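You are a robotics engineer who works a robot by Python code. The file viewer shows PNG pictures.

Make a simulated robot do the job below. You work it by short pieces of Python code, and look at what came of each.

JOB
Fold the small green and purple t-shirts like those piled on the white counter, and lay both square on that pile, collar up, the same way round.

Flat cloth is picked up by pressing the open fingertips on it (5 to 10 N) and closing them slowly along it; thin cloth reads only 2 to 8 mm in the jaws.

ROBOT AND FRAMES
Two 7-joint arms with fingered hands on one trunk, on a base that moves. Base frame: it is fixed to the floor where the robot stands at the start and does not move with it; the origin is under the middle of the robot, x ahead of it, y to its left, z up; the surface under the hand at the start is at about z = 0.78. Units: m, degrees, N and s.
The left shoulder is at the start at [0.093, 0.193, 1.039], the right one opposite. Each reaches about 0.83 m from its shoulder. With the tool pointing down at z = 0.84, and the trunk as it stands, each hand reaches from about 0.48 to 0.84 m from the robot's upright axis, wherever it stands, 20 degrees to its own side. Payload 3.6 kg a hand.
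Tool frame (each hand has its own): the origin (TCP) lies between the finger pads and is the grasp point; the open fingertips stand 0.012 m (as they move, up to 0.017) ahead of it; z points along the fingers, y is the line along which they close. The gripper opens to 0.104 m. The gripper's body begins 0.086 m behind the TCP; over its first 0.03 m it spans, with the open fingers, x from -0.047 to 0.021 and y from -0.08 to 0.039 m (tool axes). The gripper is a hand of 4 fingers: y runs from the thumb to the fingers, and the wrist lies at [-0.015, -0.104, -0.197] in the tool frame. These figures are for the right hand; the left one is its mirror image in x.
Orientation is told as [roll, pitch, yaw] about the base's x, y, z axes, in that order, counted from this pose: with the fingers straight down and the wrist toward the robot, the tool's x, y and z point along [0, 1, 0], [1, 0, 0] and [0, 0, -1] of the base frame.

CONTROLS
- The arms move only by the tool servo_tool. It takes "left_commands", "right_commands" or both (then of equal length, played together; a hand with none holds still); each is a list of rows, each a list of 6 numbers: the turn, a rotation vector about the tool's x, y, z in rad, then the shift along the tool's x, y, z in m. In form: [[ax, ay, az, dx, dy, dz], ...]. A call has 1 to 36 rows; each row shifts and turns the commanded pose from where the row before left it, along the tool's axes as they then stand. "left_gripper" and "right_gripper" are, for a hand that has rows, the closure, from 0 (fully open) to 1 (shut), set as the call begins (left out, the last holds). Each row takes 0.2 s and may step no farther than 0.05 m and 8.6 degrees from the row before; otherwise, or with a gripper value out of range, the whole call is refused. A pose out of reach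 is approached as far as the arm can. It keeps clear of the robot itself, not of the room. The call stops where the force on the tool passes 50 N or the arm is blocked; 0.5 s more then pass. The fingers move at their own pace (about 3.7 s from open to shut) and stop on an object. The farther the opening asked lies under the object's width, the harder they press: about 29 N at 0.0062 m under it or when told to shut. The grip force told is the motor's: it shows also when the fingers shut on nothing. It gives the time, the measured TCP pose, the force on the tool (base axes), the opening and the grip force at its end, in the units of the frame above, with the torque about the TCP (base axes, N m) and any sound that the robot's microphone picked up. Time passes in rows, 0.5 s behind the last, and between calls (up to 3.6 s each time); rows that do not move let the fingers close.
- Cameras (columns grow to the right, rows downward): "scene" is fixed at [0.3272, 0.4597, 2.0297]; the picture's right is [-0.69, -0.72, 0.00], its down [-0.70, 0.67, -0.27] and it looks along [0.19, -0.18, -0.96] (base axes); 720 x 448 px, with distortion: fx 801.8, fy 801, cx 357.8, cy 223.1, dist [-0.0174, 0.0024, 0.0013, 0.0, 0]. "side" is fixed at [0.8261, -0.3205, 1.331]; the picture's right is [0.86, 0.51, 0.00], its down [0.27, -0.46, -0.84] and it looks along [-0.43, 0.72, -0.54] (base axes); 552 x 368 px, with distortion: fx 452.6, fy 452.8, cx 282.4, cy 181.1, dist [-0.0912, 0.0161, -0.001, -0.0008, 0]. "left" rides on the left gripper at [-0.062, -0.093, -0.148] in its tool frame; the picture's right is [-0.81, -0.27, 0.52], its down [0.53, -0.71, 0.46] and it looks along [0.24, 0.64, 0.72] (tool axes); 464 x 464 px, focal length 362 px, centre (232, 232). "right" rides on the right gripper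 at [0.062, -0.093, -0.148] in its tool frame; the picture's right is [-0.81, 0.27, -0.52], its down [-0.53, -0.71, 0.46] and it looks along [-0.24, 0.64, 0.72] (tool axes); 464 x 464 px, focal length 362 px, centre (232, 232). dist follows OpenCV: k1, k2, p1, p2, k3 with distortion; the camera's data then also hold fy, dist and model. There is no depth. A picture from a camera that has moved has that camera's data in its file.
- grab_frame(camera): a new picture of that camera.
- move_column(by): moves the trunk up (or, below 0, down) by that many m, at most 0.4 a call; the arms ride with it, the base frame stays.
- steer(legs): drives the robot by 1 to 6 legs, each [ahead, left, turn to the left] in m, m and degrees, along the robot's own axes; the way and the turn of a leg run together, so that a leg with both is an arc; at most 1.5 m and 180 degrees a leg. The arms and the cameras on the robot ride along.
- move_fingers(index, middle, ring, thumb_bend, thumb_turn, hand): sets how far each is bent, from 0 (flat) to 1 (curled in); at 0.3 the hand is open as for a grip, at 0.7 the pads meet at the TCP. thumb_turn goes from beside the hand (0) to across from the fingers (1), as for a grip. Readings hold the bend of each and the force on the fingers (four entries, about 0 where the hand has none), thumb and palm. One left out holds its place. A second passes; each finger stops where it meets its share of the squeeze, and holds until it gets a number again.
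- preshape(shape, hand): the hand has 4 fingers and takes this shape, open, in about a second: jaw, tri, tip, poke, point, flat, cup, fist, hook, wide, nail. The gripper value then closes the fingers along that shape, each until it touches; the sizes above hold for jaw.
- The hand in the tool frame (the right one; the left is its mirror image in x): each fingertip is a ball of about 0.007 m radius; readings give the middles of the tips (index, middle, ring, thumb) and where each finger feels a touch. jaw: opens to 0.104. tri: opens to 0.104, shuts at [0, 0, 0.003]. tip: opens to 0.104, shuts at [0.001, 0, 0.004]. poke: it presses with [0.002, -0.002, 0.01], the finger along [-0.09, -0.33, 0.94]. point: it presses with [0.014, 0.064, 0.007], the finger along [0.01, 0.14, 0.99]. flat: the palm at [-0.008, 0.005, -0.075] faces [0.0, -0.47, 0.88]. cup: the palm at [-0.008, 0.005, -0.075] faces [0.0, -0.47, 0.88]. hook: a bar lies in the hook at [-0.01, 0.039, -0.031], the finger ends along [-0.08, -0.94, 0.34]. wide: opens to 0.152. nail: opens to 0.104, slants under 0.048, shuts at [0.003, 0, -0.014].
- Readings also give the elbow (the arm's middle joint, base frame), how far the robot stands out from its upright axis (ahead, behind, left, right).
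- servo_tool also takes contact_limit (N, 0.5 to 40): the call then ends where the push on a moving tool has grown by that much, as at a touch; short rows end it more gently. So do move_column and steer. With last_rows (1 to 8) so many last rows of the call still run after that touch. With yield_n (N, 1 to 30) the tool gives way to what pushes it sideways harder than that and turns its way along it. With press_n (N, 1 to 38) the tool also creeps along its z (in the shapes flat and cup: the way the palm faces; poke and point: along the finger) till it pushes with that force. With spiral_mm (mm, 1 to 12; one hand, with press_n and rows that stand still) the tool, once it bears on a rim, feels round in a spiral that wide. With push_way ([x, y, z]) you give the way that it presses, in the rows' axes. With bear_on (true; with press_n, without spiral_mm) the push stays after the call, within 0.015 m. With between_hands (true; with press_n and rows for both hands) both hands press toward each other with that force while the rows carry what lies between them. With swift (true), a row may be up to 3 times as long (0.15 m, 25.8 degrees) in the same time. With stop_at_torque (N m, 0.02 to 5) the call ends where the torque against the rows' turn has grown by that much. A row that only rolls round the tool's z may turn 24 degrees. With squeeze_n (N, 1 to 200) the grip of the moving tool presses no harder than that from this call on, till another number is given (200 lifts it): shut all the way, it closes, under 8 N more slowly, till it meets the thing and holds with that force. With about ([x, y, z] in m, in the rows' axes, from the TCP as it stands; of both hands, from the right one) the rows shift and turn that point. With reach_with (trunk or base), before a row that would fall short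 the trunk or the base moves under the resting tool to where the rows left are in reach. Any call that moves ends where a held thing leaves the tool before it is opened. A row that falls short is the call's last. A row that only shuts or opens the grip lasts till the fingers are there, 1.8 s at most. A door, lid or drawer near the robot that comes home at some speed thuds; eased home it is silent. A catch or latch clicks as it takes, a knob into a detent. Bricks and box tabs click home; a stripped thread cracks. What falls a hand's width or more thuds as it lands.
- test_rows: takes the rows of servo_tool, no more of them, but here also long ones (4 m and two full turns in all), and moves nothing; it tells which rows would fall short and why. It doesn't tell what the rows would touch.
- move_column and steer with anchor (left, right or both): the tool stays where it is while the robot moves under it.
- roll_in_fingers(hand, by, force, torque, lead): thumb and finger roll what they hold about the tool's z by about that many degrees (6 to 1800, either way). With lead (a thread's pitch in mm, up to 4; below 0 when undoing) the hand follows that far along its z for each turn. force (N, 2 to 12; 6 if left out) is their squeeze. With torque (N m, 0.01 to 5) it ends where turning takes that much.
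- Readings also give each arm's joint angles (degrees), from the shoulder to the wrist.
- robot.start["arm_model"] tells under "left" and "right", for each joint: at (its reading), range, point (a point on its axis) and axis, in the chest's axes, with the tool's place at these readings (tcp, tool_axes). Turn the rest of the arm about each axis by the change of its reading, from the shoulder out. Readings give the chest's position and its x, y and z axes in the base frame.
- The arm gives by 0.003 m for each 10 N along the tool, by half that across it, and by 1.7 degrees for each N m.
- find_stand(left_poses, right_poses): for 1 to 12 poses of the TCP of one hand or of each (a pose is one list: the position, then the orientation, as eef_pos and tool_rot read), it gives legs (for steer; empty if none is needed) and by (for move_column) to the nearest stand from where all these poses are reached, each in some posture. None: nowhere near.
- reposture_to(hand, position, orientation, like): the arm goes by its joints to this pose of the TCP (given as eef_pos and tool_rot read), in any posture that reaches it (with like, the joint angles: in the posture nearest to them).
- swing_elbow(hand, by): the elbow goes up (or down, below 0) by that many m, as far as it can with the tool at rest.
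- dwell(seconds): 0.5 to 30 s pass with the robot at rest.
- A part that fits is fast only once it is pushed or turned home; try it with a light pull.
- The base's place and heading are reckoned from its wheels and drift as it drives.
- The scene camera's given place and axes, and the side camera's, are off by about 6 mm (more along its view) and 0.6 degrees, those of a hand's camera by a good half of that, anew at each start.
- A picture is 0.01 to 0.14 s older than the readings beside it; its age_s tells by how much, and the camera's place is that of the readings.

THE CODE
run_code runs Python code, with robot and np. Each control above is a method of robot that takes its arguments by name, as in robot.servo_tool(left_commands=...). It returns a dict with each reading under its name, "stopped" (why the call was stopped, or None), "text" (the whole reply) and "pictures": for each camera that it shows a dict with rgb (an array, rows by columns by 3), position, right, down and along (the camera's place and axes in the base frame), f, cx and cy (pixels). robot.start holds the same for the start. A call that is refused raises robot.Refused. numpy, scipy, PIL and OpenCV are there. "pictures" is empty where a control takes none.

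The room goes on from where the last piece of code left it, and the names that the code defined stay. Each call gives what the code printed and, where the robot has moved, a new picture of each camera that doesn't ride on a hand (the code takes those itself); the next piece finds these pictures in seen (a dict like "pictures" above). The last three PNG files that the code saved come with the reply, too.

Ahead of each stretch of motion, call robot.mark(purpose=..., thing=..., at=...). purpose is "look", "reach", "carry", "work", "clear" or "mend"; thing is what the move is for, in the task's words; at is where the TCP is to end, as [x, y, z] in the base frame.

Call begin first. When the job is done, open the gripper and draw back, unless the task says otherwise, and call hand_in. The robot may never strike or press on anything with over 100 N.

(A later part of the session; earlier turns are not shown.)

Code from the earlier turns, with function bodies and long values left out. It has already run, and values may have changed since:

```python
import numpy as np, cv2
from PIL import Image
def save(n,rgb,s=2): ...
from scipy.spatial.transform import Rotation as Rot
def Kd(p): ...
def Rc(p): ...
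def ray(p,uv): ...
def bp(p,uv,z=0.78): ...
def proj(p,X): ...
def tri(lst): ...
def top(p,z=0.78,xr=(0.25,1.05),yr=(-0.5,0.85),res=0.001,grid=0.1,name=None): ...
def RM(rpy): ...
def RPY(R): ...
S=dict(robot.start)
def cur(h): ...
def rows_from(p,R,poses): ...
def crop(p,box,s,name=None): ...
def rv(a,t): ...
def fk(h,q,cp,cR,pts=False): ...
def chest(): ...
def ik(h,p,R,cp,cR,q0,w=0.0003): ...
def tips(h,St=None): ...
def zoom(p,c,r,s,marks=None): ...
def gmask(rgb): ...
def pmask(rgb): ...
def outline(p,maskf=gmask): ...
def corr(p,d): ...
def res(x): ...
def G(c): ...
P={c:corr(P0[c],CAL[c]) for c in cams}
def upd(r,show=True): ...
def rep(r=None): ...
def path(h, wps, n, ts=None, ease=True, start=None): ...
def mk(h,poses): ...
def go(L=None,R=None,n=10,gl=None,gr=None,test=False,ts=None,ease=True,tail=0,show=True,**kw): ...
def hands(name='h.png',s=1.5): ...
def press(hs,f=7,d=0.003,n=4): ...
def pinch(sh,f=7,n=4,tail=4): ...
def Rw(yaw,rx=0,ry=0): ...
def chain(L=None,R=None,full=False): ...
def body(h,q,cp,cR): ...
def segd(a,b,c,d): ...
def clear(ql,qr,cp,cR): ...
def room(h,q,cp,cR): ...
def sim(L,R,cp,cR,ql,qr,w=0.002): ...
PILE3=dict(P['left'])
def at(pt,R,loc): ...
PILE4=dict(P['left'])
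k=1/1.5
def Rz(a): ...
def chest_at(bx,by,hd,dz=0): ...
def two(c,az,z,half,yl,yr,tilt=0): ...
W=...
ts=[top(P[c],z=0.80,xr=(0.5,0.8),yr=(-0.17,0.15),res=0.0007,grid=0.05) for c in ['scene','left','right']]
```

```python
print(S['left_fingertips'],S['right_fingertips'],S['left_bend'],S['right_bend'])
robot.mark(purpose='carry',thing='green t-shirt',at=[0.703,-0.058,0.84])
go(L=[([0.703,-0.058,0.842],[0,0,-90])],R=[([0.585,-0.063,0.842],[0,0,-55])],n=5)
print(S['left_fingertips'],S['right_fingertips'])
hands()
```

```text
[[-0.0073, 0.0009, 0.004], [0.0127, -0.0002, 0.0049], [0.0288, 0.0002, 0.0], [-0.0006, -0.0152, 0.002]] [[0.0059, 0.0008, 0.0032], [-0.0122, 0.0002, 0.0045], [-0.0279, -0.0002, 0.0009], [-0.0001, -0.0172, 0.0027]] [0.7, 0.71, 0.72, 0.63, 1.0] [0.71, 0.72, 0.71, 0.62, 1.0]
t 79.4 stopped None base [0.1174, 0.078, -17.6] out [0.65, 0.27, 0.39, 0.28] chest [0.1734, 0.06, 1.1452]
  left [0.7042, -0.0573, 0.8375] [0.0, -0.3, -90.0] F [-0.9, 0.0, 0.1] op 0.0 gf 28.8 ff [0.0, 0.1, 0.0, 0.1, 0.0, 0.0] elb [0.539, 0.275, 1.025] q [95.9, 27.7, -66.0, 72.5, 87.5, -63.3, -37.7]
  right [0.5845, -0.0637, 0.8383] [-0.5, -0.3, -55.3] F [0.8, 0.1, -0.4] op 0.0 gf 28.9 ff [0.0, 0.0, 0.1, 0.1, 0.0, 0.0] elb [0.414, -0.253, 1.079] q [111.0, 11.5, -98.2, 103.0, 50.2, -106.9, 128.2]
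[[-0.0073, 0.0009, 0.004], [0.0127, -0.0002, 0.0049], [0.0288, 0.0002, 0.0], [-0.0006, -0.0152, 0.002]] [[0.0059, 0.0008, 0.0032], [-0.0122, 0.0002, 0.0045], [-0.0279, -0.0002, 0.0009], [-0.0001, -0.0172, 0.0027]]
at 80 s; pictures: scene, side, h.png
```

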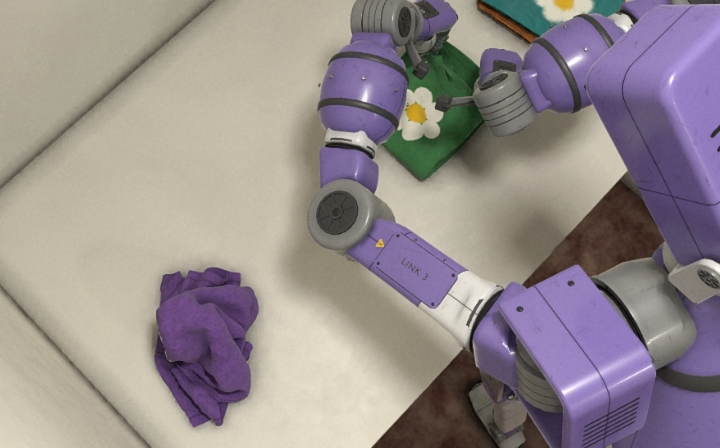

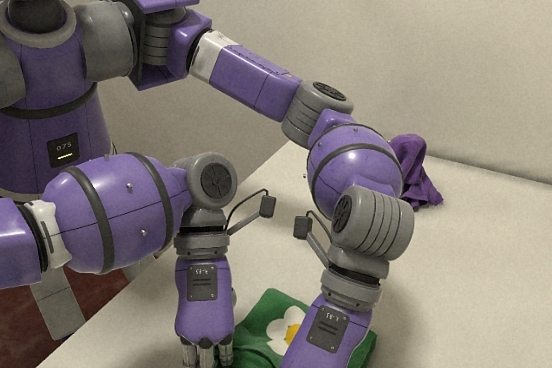

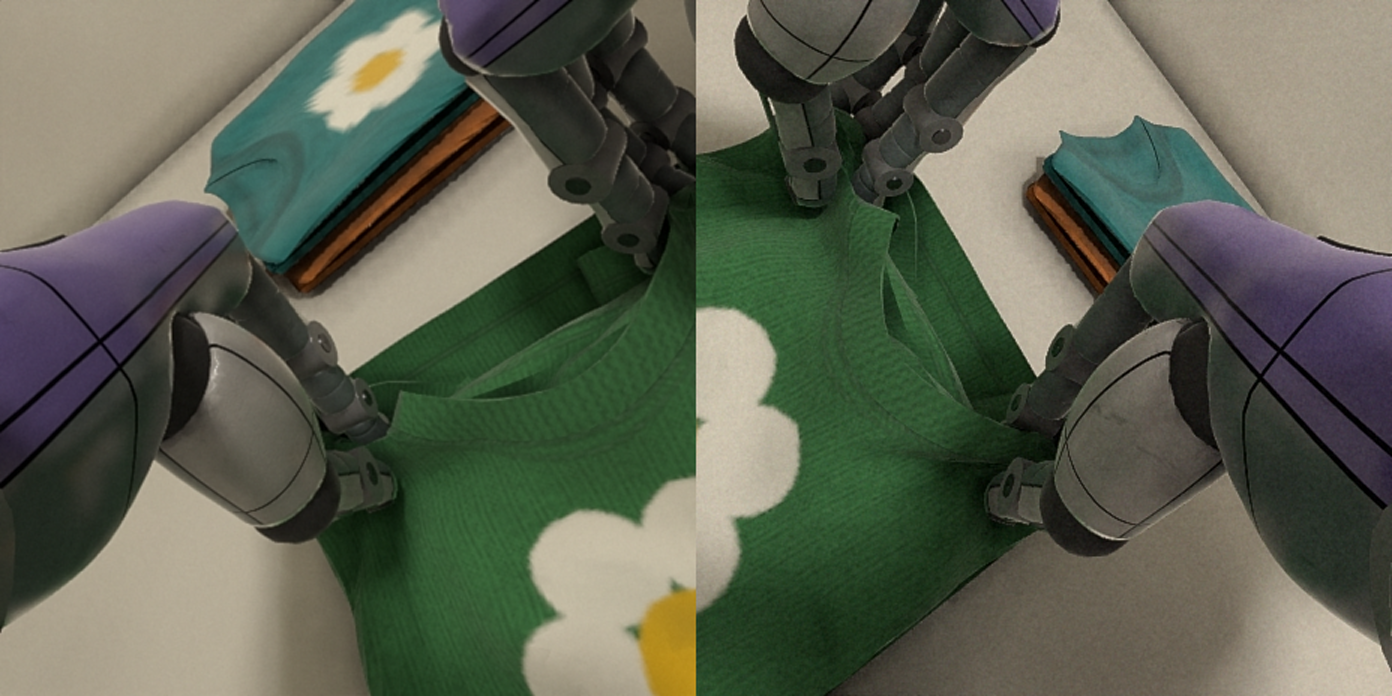

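```python
print(bp(PILE3,[(380*k,0),(70*k,225*k)],0.78), bp(PILE4,[(478*k,2*k),(140*k,195*k)],0.78))
hf=0.0595
W=[two((0.642,-0.015),-87,0.91,hf,-90,-55),two((0.63,-0.01),-80,0.985,hf,-84,-49),two((0.59,-0.12),-45,1.01,hf,-60,-22),two((0.55,-0.25),-8,1.01,hf,-31,6)]
robot.mark(purpose='carry',thing='green t-shirt',at=list(W[-1][0][0]))
go(L=[w[0] for w in W],R=[w[1] for w in W],n=26,ts=[1,2,3.6,5.4])
print(room('right',S['right_joint angles'],*chest()))
hands()
```

```text
[[ 0.57719069 -0.49441894  0.78      ]
 [ 1.03251927 -0.46526874  0.78      ]] [[ 0.66691798 -0.49429275  0.78      ]
 [ 1.06229101 -0.46984297  0.78      ]]
t 85.3 stopped None base [0.1174, 0.078, -17.6] out [0.57, 0.27, 0.26, 0.54] chest [0.1735, 0.06, 1.1446]
  left [0.5581, -0.1907, 1.0104] [0.0, 0.0, -31.1] F [-0.1, -1.2, 0.0] op 0.0 gf 29.5 ff [0.0, 0.0, 0.0, 0.0, 0.0, 0.1] elb [0.547, 0.146, 1.13] q [118.2, 5.4, -74.2, 98.9, 53.6, -96.4, 72.3]
  right [0.5427, -0.3096, 1.0093] [0.3, 0.0, 6.1] F [-0.2, 1.1, -0.2] op 0.0 gf 29.2 ff [0.0, 0.1, 0.1, 0.0, 0.1, 0.0] elb [0.172, -0.438, 1.166] q [135.0, 69.9, -93.5, 113.4, 85.1, -62.5, 23.0]
(np.float64(0.28), np.float64(0.751), np.float64(0.024))
at 85 s; pictures: scene, side, h.png
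```

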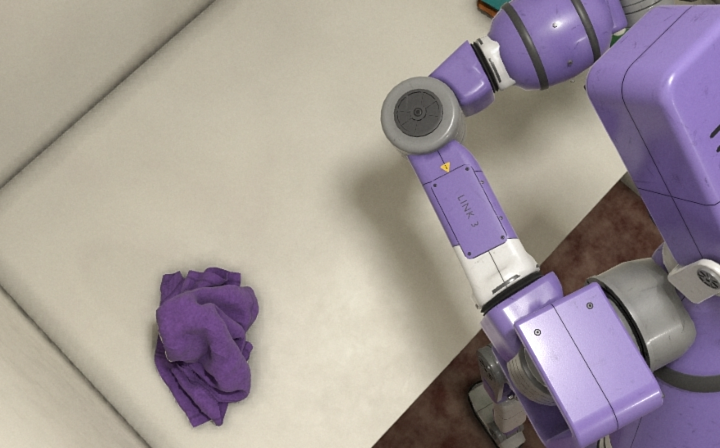

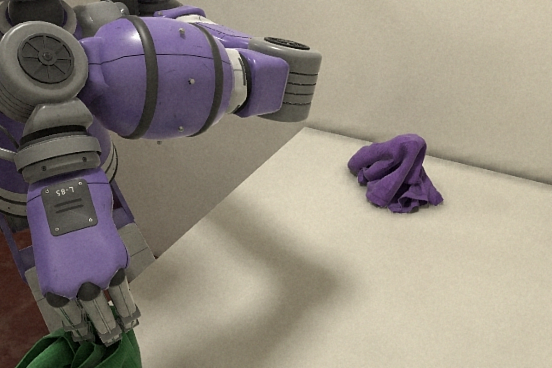

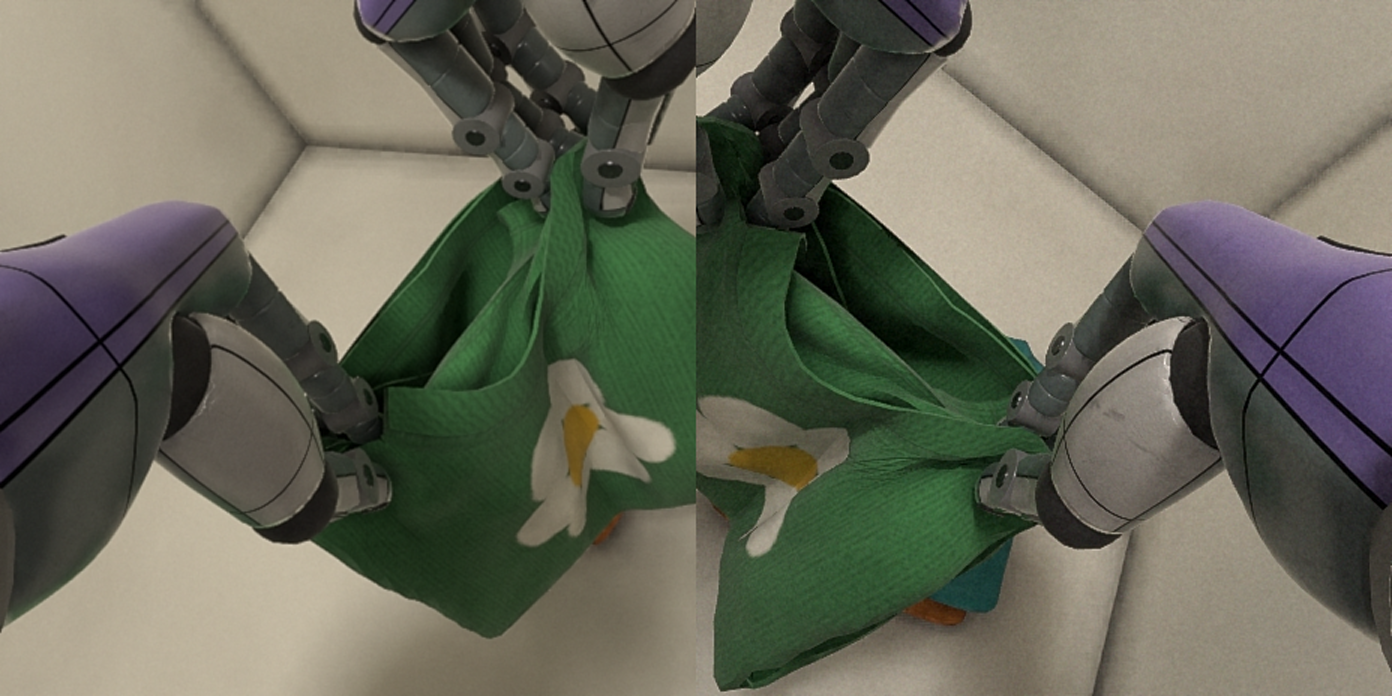

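```python
print(tri([(P['left'],(492*k,637*k)),(P['right'],((722-696)*k,688*k))]))
print(tri([(P['left'],(578*k,450*k)),(P['right'],((780-696)*k,465*k))]))
print(S['left_fingertips'],S['right_fingertips'])
for z in [0.84,0.86,0.88]: print(z,bp(P['right'],[((722-696)*k,688*k),((900-696)*k,612*k),((1010-696)*k,540*k)],z).round(3).tolist(),bp(P['left'],[(492*k,637*k),(610*k,515*k),(694*k,505*k)],z).round(3).tolist())
save('a.png',P['right']['rgb'],2)
```

```text
(array([ 0.42462413, -0.23601912,  1.28979509]), [array([-1328. , -1424.7]), array([-1017.3, -1458.7])])
(array([ 0.5244997 , -0.24480737,  0.91926257]), [array([1.1, 0.6]), array([ 0.8, -0.9])])
[[-0.0073, 0.0009, 0.004], [0.0125, 0.0015, 0.0044], [0.0288, 0.0002, 0.0], [0.0022, -0.0156, 0.0015]] [[0.0059, 0.0014, 0.0047], [-0.0115, -0.0011, 0.0035], [-0.0279, -0.0002, 0.0009], [0.0035, -0.0161, 0.0036]]
0.84 [[0.455, -0.284, 0.84], [0.519, -0.339, 0.84], [0.589, -0.381, 0.84]] [[0.54, -0.15, 0.84], [0.521, -0.237, 0.84], [0.491, -0.261, 0.84]]
0.86 [[0.454, -0.282, 0.86], [0.515, -0.334, 0.86], [0.58, -0.373, 0.86]] [[0.535, -0.153, 0.86], [0.516, -0.234, 0.86], [0.488, -0.257, 0.86]]
0.88 [[0.454, -0.281, 0.88], [0.51, -0.33, 0.88], [0.571, -0.366, 0.88]] [[0.529, -0.156, 0.88], [0.512, -0.232, 0.88], [0.486, -0.253, 0.88]]
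at 85 s; pictures: a.png
```

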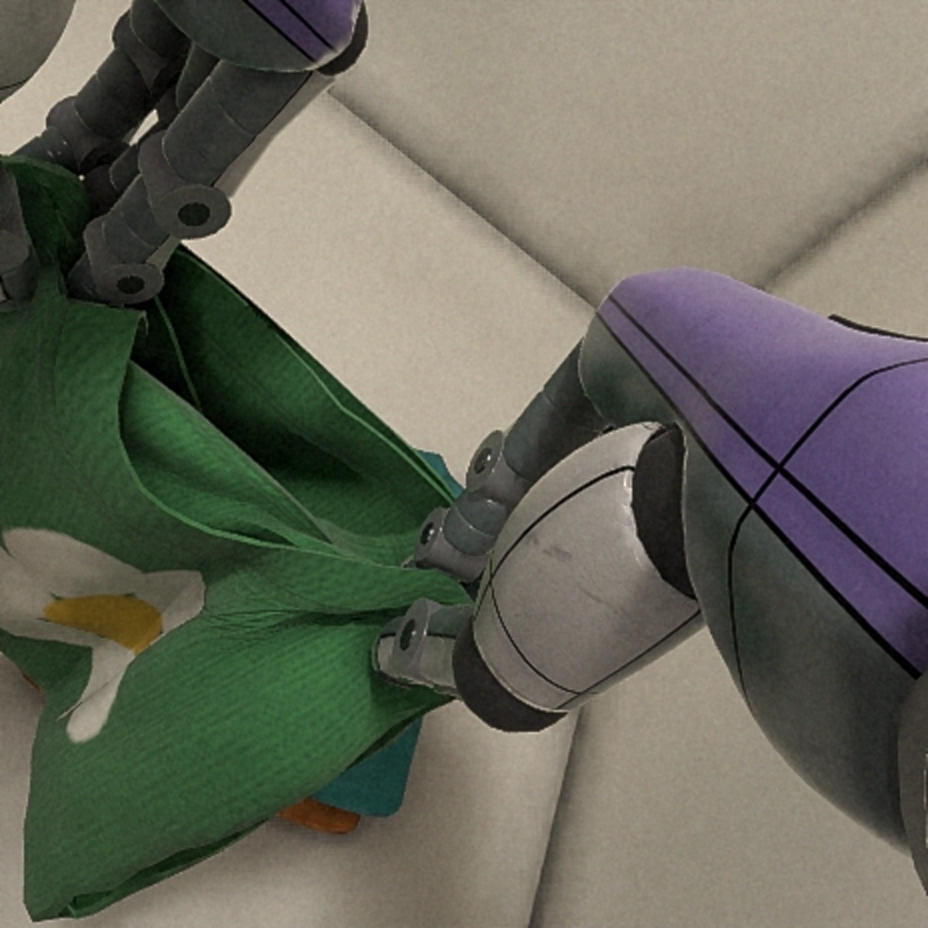

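```python
W=[two((0.562,-0.302),7,0.992,hf+0.002,-6,27)]
sim([W[0][0]],[W[0][1]],*chest(),S['left_joint angles'],S['right_joint angles'])
robot.mark(purpose='carry',thing='green t-shirt',at=list(W[-1][0][0]))
go(L=[w[0] for w in W],R=[w[1] for w in W],n=8)
print(room('right',S['right_joint angles'],*chest()))
hands()
```

```text
0 0 [ 119  -11  -78   79   48 -106   92] [127  66 -88  91 105 -62 -21] [0.013 6.    6.   ] (np.float64(0.262), np.float64(0.388)) (np.float64(0.262), np.float64(0.01))
t 87.6 stopped None base [0.1174, 0.078, -17.6] out [0.62, 0.27, 0.26, 0.53] chest [0.1734, 0.0602, 1.1458]
  left [0.5542, -0.241, 0.9923] [-0.1, 0.2, -6.2] F [0.4, -1.4, 0.2] op 0.0 gf 29.4 ff [0.1, 0.1, 0.1, 0.0, 0.0, 0.0] elb [0.509, 0.068, 1.164] q [125.4, -10.3, -85.2, 78.9, 57.3, -100.2, 95.9]
  right [0.569, -0.3621, 0.9921] [0.1, 0.2, 27.1] F [-0.2, 1.1, -0.3] op 0.0 gf 28.9 ff [0.1, 0.1, 0.0, 0.0, 0.0, 0.1] elb [0.196, -0.435, 1.16] q [130.3, 65.8, -93.5, 91.2, 107.1, -60.8, -21.7]
(np.float64(0.262), np.float64(0.751), np.float64(0.01))
at 88 s; pictures: scene, side, h.png
```

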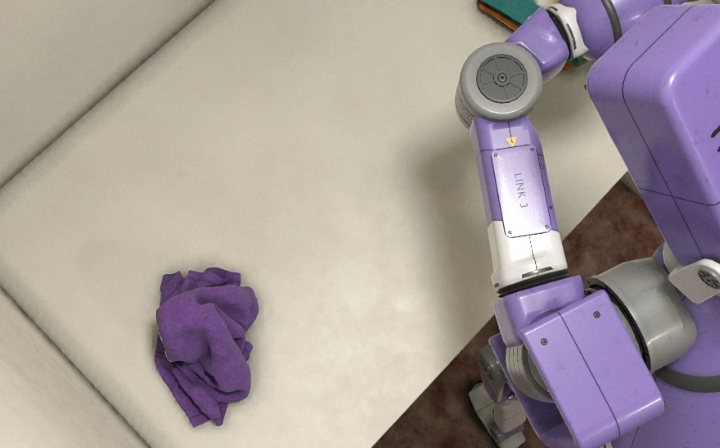

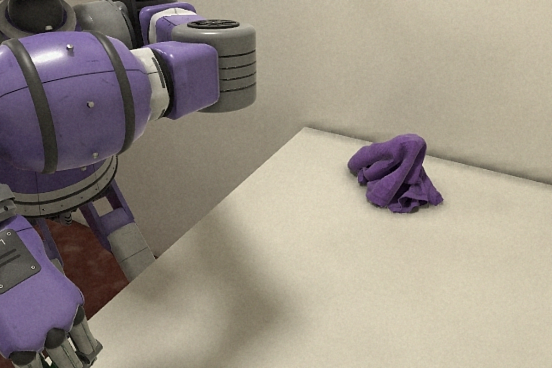

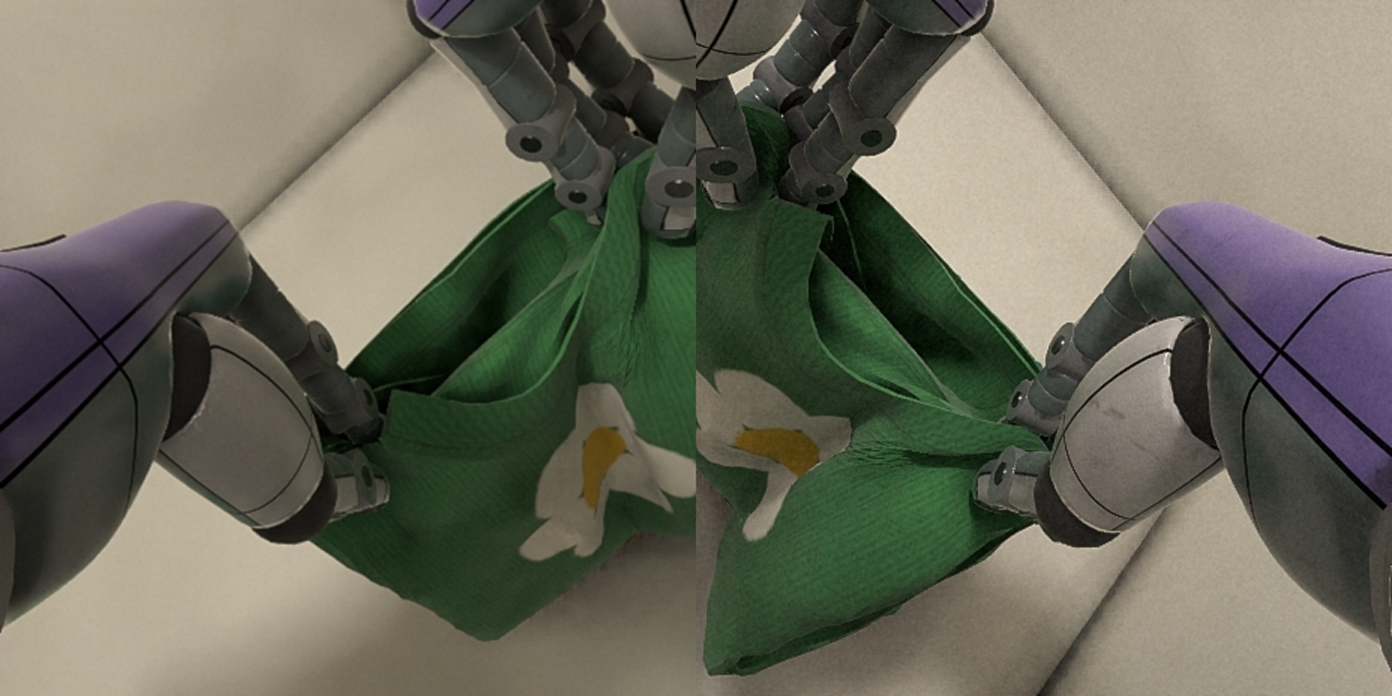

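```python
def onax(u,z,yl=-6,yr=26,tilt=0,h=None,c=(0.642,-0.292),az=7):
    a=np.radians(az); return two((c[0]+u*np.cos(a),c[1]+u*np.sin(a)),az,z,h or hf+0.002,yl,yr,tilt)
W=[onax(-0.052,0.965),onax(-0.01,0.928),onax(0.032,0.882,tilt=2),onax(0.056,0.838,tilt=3)]
sim([w[0] for w in W],[w[1] for w in W],*chest(),S['left_joint angles'],S['right_joint angles'])
robot.mark(purpose='carry',thing='green t-shirt',at=list(W[-1][0][0]))
go(L=[w[0] for w in W],R=[w[1] for w in W],n=16)
hands()
top(P['scene'],z=0.82,xr=(0.45,0.8),yr=(-0.45,-0.1),res=0.0007,grid=0.05,name='t1.png')
```

```text
0 0 [123  -9 -88  76  55 -96  94] [127  61 -95  86 106 -57 -22] [0.011 6.    6.   ] (np.float64(0.235), np.float64(0.388)) (np.float64(0.235), np.float64(0.015))
0 0 [119  -7 -91  71  52 -89  90] [122  53 -95  76 107 -53 -26] [0.011 6.    6.   ] (np.float64(0.198), np.float64(0.388)) (np.float64(0.198), np.float64(0.021))
0 0 [115  -7 -92  60  51 -80  84] [117  42 -94  60 109 -52 -32] [0.011 6.    6.   ] (np.float64(0.152), np.float64(0.388)) (np.float64(0.152), np.float64(0.032))
0 0 [111  -9 -94  51  50 -73  80] [112  33 -92  46 112 -52 -40] [0.011 6.    6.   ] (np.float64(0.107), np.float64(0.388)) (np.float64(0.107), np.float64(0.035))
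t 91.7 stopped None base [0.1174, 0.078, -17.6] out [0.75, 0.27, 0.26, 0.42] chest [0.1723, 0.0604, 1.1456]
  left [0.6893, -0.2242, 0.8404] [-0.6, 3.0, -5.9] F [-0.8, -2.5, 5.7] op 0.0 gf 28.3 ff [0.0, 0.0, 0.0, 0.1, 0.1, 0.0] elb [0.51, 0.074, 1.086] q [111.5, -9.2, -94.8, 50.4, 51.7, -72.6, 79.8]
  right [0.7049, -0.3475, 0.8412] [0.8, 2.8, 25.6] F [-3.0, 1.1, 6.0] op 0.0 gf 29.0 ff [0.1, 0.0, 0.1, 0.0, 0.0, 0.0] elb [0.348, -0.352, 1.092] q [111.8, 33.6, -92.0, 46.0, 111.4, -52.1, -39.3]
at 92 s; pictures: scene, side, h.png, t1.png
```

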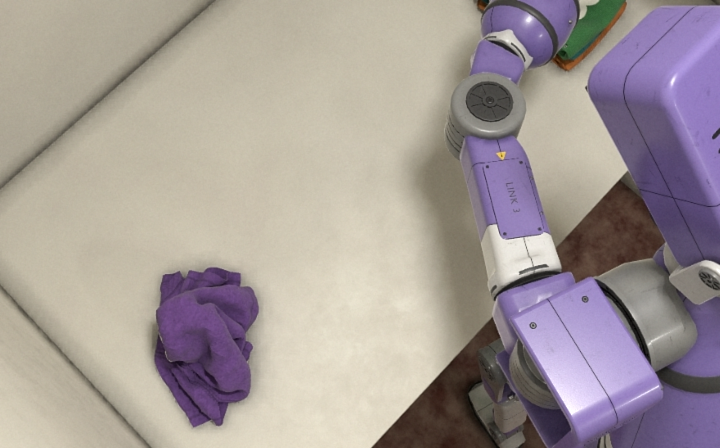

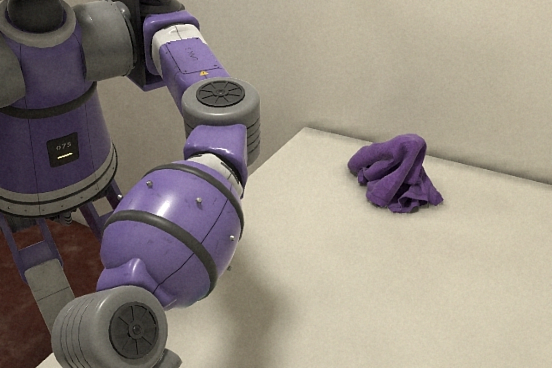

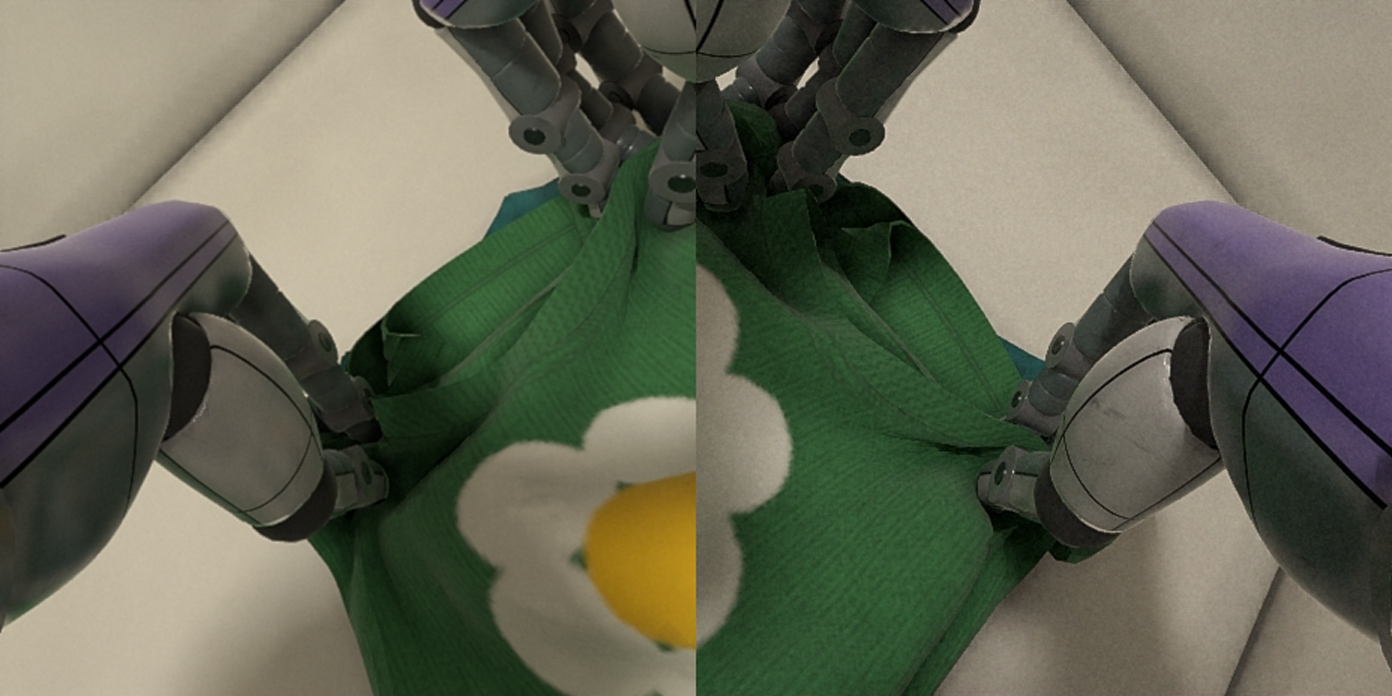

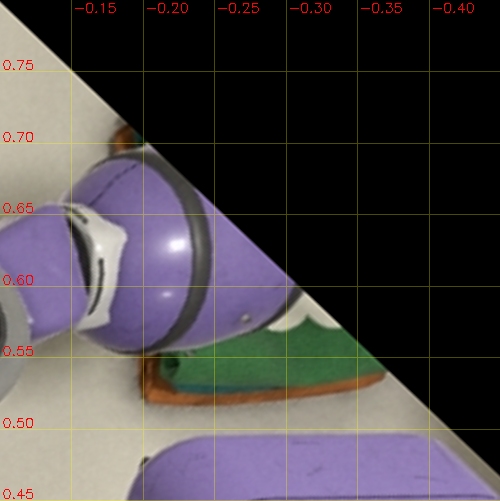

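```python
robot.mark(purpose='clear',thing='green t-shirt',at=[0.62,-0.10,0.98])
pl,Ql=cur('left');pr,Qr=cur('right'); u=np.array([np.cos(np.radians(7)),np.sin(np.radians(7)),0]); up=np.array([0,0,1.])
L=[(pl+0.009*u+0.003*up,Ql),(pl+0.010*u+0.006*up,Ql),(pl+0.008*u+0.05*up,Ql),([0.63,-0.09,0.98],RM([0,0,-35]))]
R=[(pr+0.009*u+0.003*up,Qr),(pr+0.010*u+0.006*up,Qr),(pr+0.008*u+0.05*up,Qr),([0.60,-0.27,0.99],RM([0,0,5]))]
go(L=L,R=R,n=19,ts=[5,8,11.5,19],ease=False,gl=0.6,gr=0.6)
hands()
ts=[top(P[c],z=0.835,xr=(0.48,0.8),yr=(-0.45,-0.15),res=0.0007,grid=0.05) for c in ['scene','left','right']]
Image.fromarray(np.hstack(ts)).save('t1.png')
```

```text
t 96.2 stopped None base [0.1174, 0.0781, -17.6] out [0.63, 0.27, 0.38, 0.51] chest [0.173, 0.0604, 1.1472]
  left [0.6306, -0.0892, 0.9778] [0.0, -0.4, -34.9] F [-0.1, 0.0, 0.3] op 0.0403 gf 0.0 ff [0.1, 0.0, 0.0, 0.0, 0.1, 0.0] elb [0.559, 0.272, 1.149] q [122.2, 28.8, -85.3, 108.1, 60.0, -77.5, 64.4]
  right [0.6, -0.2705, 0.9875] [0.0, -0.3, 5.3] F [-0.5, -0.3, 0.2] op 0.0409 gf 0.1 ff [0.0, 0.0, 0.1, 0.1, 0.0, 0.1] elb [0.235, -0.42, 1.19] q [138.4, 57.1, -104.6, 107.1, 80.6, -54.9, 32.2]
at 96 s; pictures: scene, side, h.png, t1.png
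```

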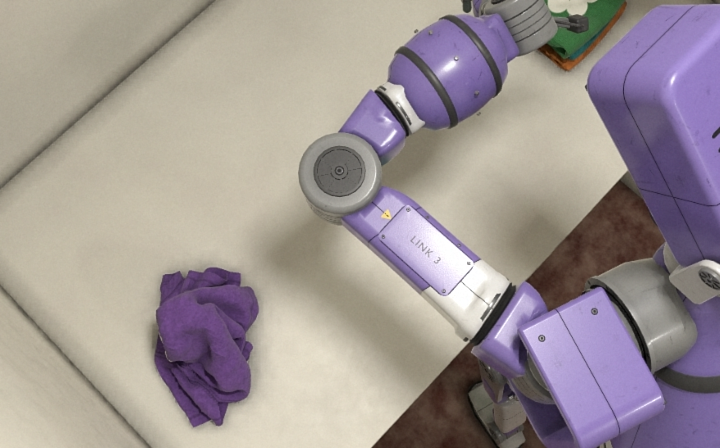

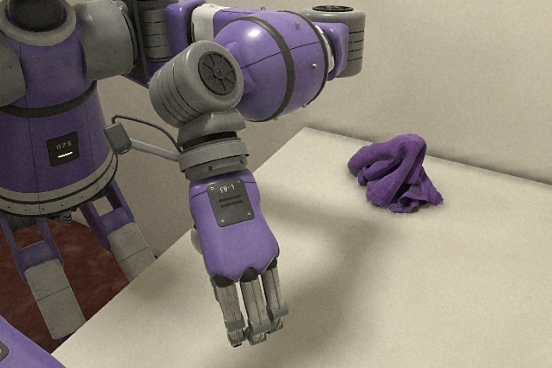

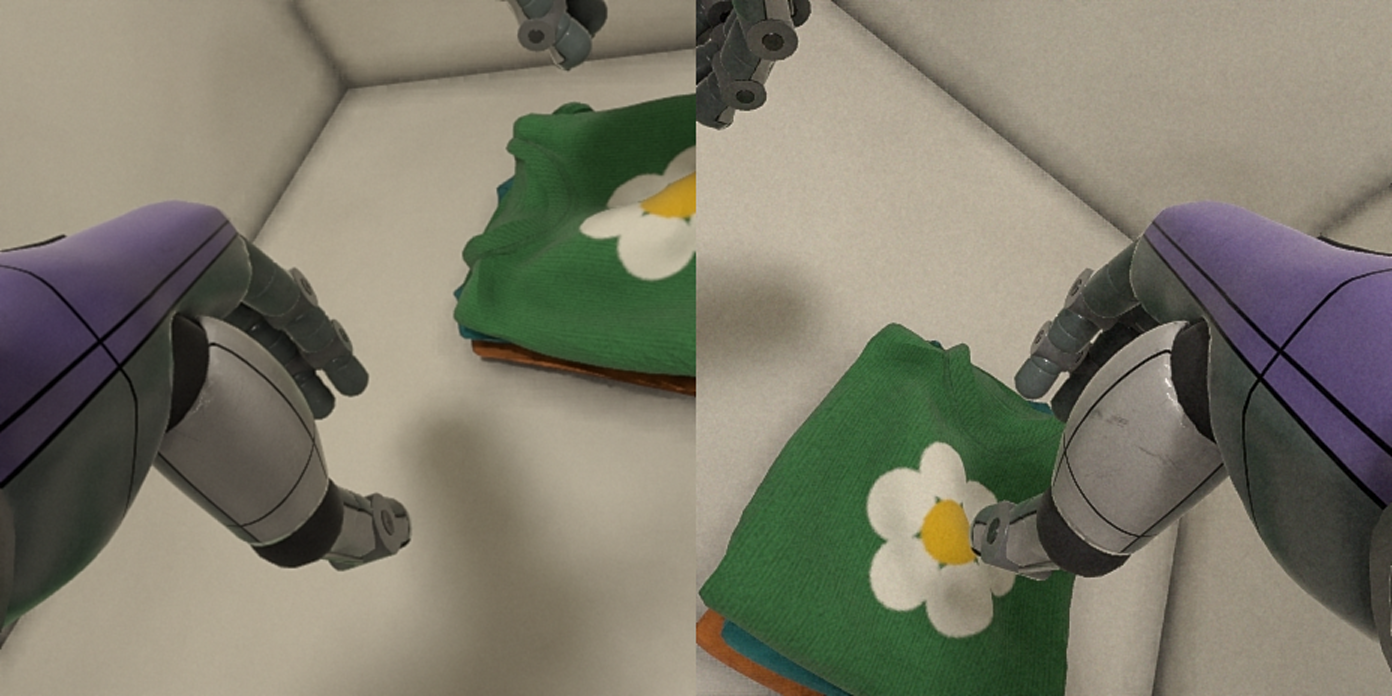

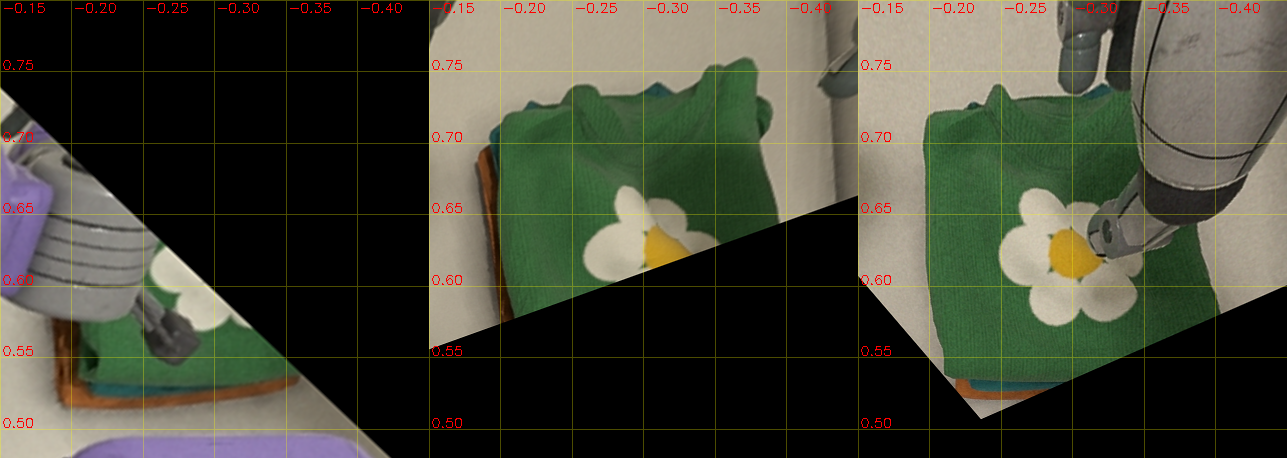

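```python
GR=dict(P)
a=crop(P['left'],(290,40,464,280),4);b=crop(P['right'],(0,200,270,440),4)
Image.fromarray(np.hstack([a,b])).save('a.png')
print('petal notch',tri([(P['left'],(616*k,238*k)),(P['right'],((918-696)*k,470*k))]))
print('petal top',tri([(P['left'],(580*k,226*k)),(P['right'],((938-696)*k,442*k))]))
print('collar tip',tri([(P['left'],(466*k,250*k)),(P['right'],((962-696)*k,345*k))]))
print('shoulder',tri([(P['left'],(456*k,318*k)),(P['right'],((890-696)*k,324*k))]))
```

```text
petal notch (array([ 0.63152984, -0.26182077,  0.86356098]), [array([1.7, 0.7]), array([ 1.1, -1.4])])
petal top (array([ 0.6499103 , -0.26241632,  0.86887374]), [array([2.3, 1.1]), array([ 1.5, -2. ])])
collar tip (array([ 0.7249428 , -0.24448259,  0.85246606]), [array([-0.1, -0.1]), array([-0.1,  0.1])])
shoulder (array([ 0.71046315, -0.19948555,  0.84443934]), [array([0., 0.]), array([ 0., -0.])])
at 96 s; pictures: a.png
```

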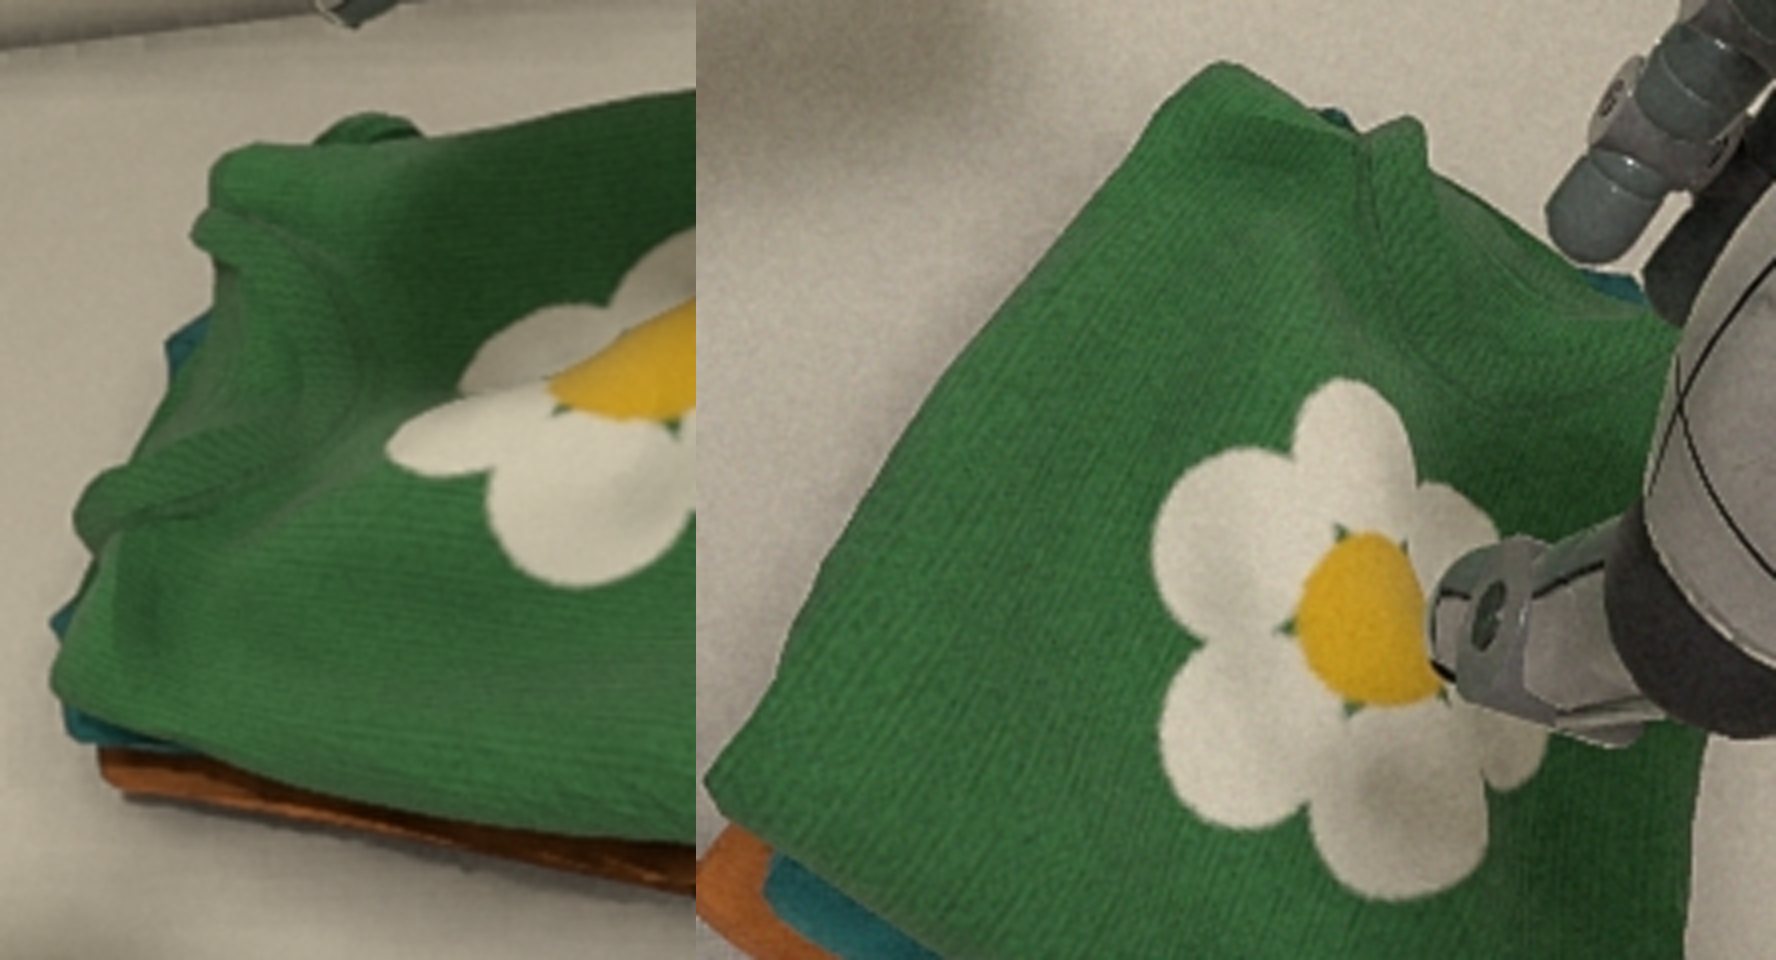

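```python
robot.mark(purpose='reach',thing='purple t-shirt',at=[0.60,0.12,0.98])
upd(robot.steer(legs=[[-0.055,-0.005,21]]))
hands()
def avg(c,n=6):
    p=G(c); a=p['rgb'].astype(float)
    for i in range(n-1): a+=G(c)['rgb']
    p['rgb']=(a/n).round().astype(np.uint8); return p
def enh(im,g=0.7):
    x=im.astype(float).mean(2); x=np.clip((x-10)/110,0,1)**g; x=cv2.addWeighted(x,1.8,cv2.GaussianBlur(x,(0,0),6),-0.8,0); return np.repeat((np.clip(x,0,1)*255).astype(np.uint8)[...,None],3,2)
P['scene']=avg('scene');P['side']=avg('side')
a=crop(P['scene'],(140,250,280,440),5);b=crop(P['side'],(335,120,455,225),9)
Image.fromarray(enh(a)).save('a.png');Image.fromarray(enh(b)).save('b.png')
```

```text
t 98.1 stopped None base [0.0627, 0.0777, 4.4] out [0.63, 0.27, 0.38, 0.51] chest [0.1199, 0.0833, 1.1472]
  left [0.6, 0.1148, 0.9773] [0.0, -0.1, -12.9] F [-0.4, 0.1, 0.1] op 0.0403 gf 0.0 ff [0.0, 0.0, 0.0, 0.0, 0.0, 0.0] elb [0.399, 0.423, 1.149] q [122.2, 28.6, -85.3, 108.0, 60.1, -77.6, 64.5]
  right [0.64, -0.0646, 0.9874] [0.1, -0.2, 27.3] F [0.0, 0.1, 0.1] op 0.0409 gf 0.1 ff [0.1, 0.0, 0.0, 0.1, 0.1, 0.0] elb [0.357, -0.339, 1.19] q [138.4, 57.0, -104.5, 106.8, 81.0, -54.9, 31.7]
at 98 s; pictures: scene, side, h.png, a.png, b.png
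```

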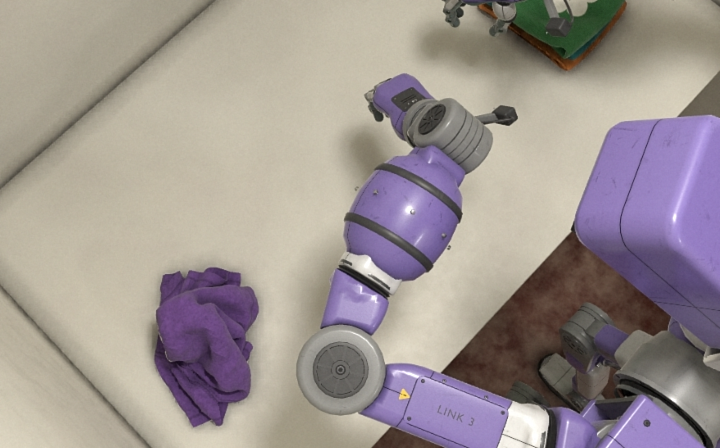

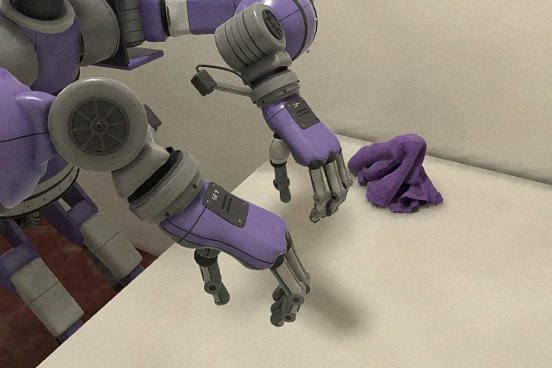

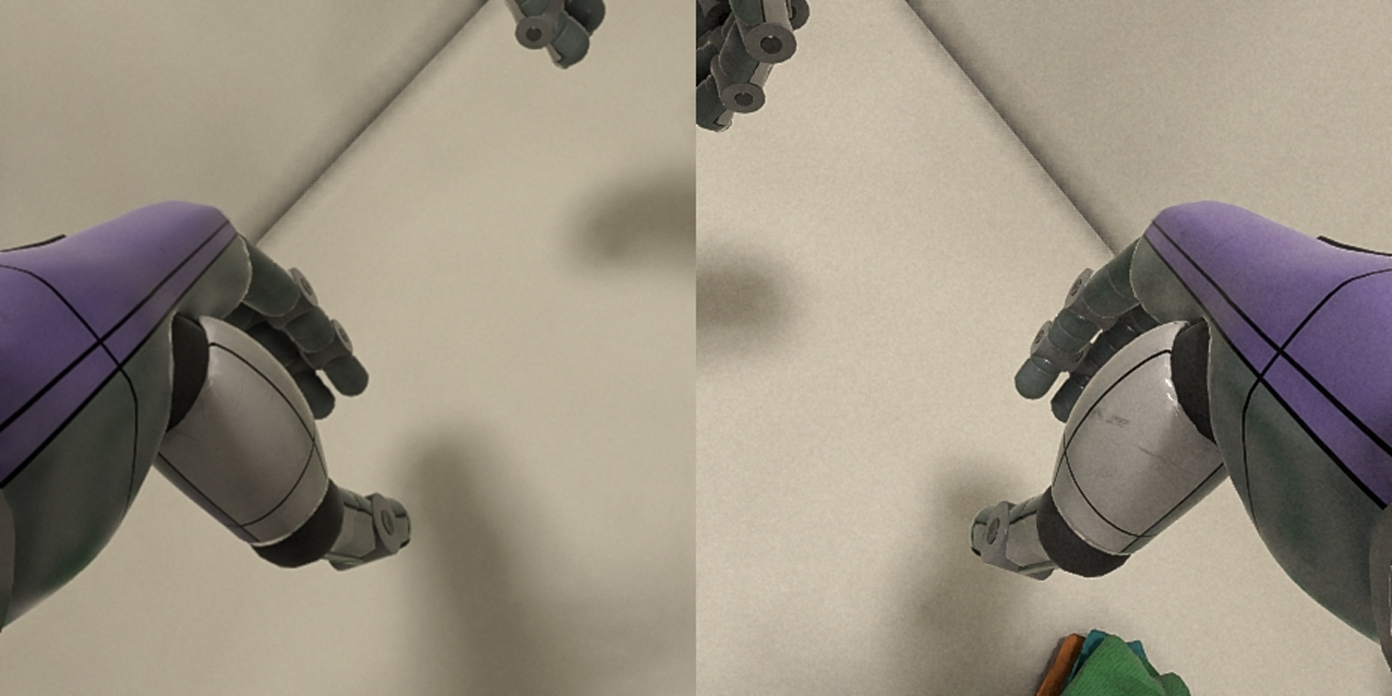

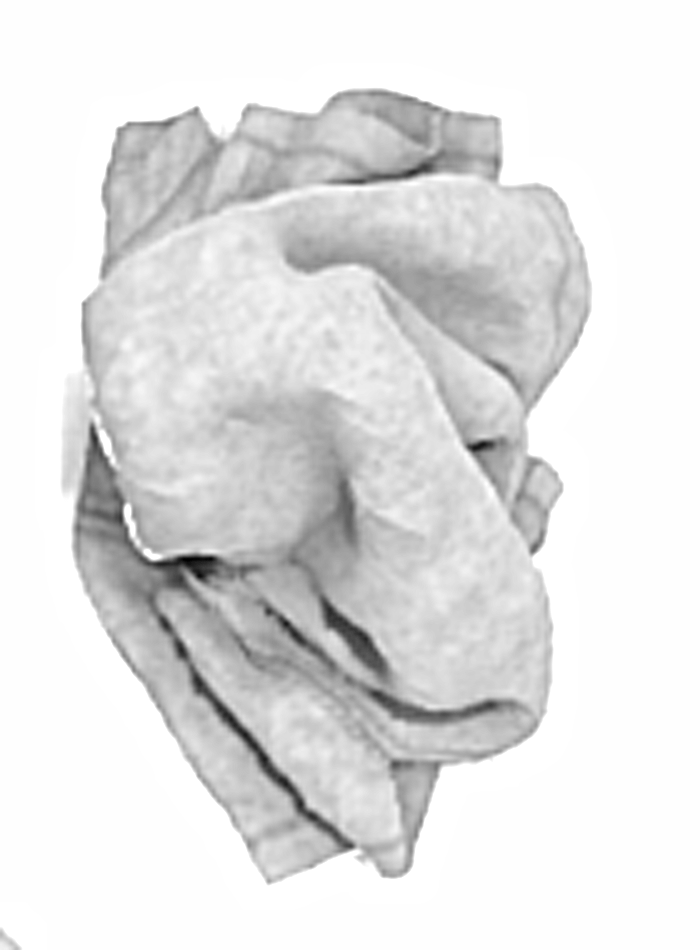

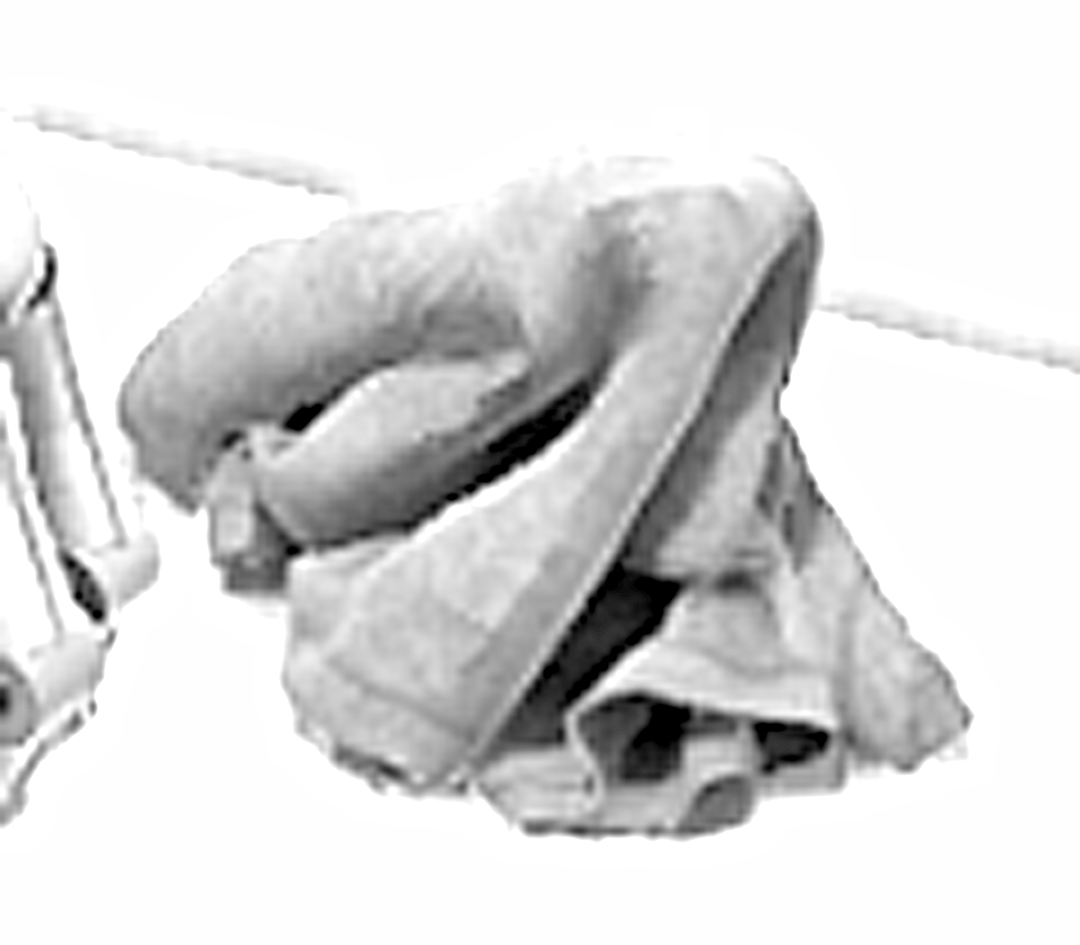

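```python
robot.mark(purpose='reach',thing='purple t-shirt',at=[0.55,0.41,0.95])
go(L=[([0.55,0.41,0.95],[0,0,60])],n=14,gl=0.55)
P['left']=avg('left',4)
save('h.png',P['left']['rgb'],2)
```

```text
t 101.2 stopped None base [0.0626, 0.0776, 4.5] out [0.63, 0.27, 0.51, 0.51] chest [0.1194, 0.0833, 1.1488]
  left [0.5498, 0.4103, 0.9501] [-0.1, 0.1, 60.0] F [-0.3, 0.0, 0.1] op 0.0459 gf 0.1 ff [0.1, 0.0, 0.0, 0.1, 0.0, 0.0] elb [0.289, 0.541, 1.135] q [118.6, 58.5, -86.3, 116.4, 55.2, -105.7, 107.7]
  right [0.6399, -0.0645, 0.9873] [0.1, -0.2, 27.3] F [-0.2, 0.1, 0.2] op 0.0409 gf 0.1 ff [0.1, 0.0, 0.1, 0.1, 0.1, 0.0] elb [0.357, -0.339, 1.191] q [138.1, 57.0, -104.7, 106.8, 80.9, -54.7, 31.8]
at 101 s; pictures: scene, side, h.png
```

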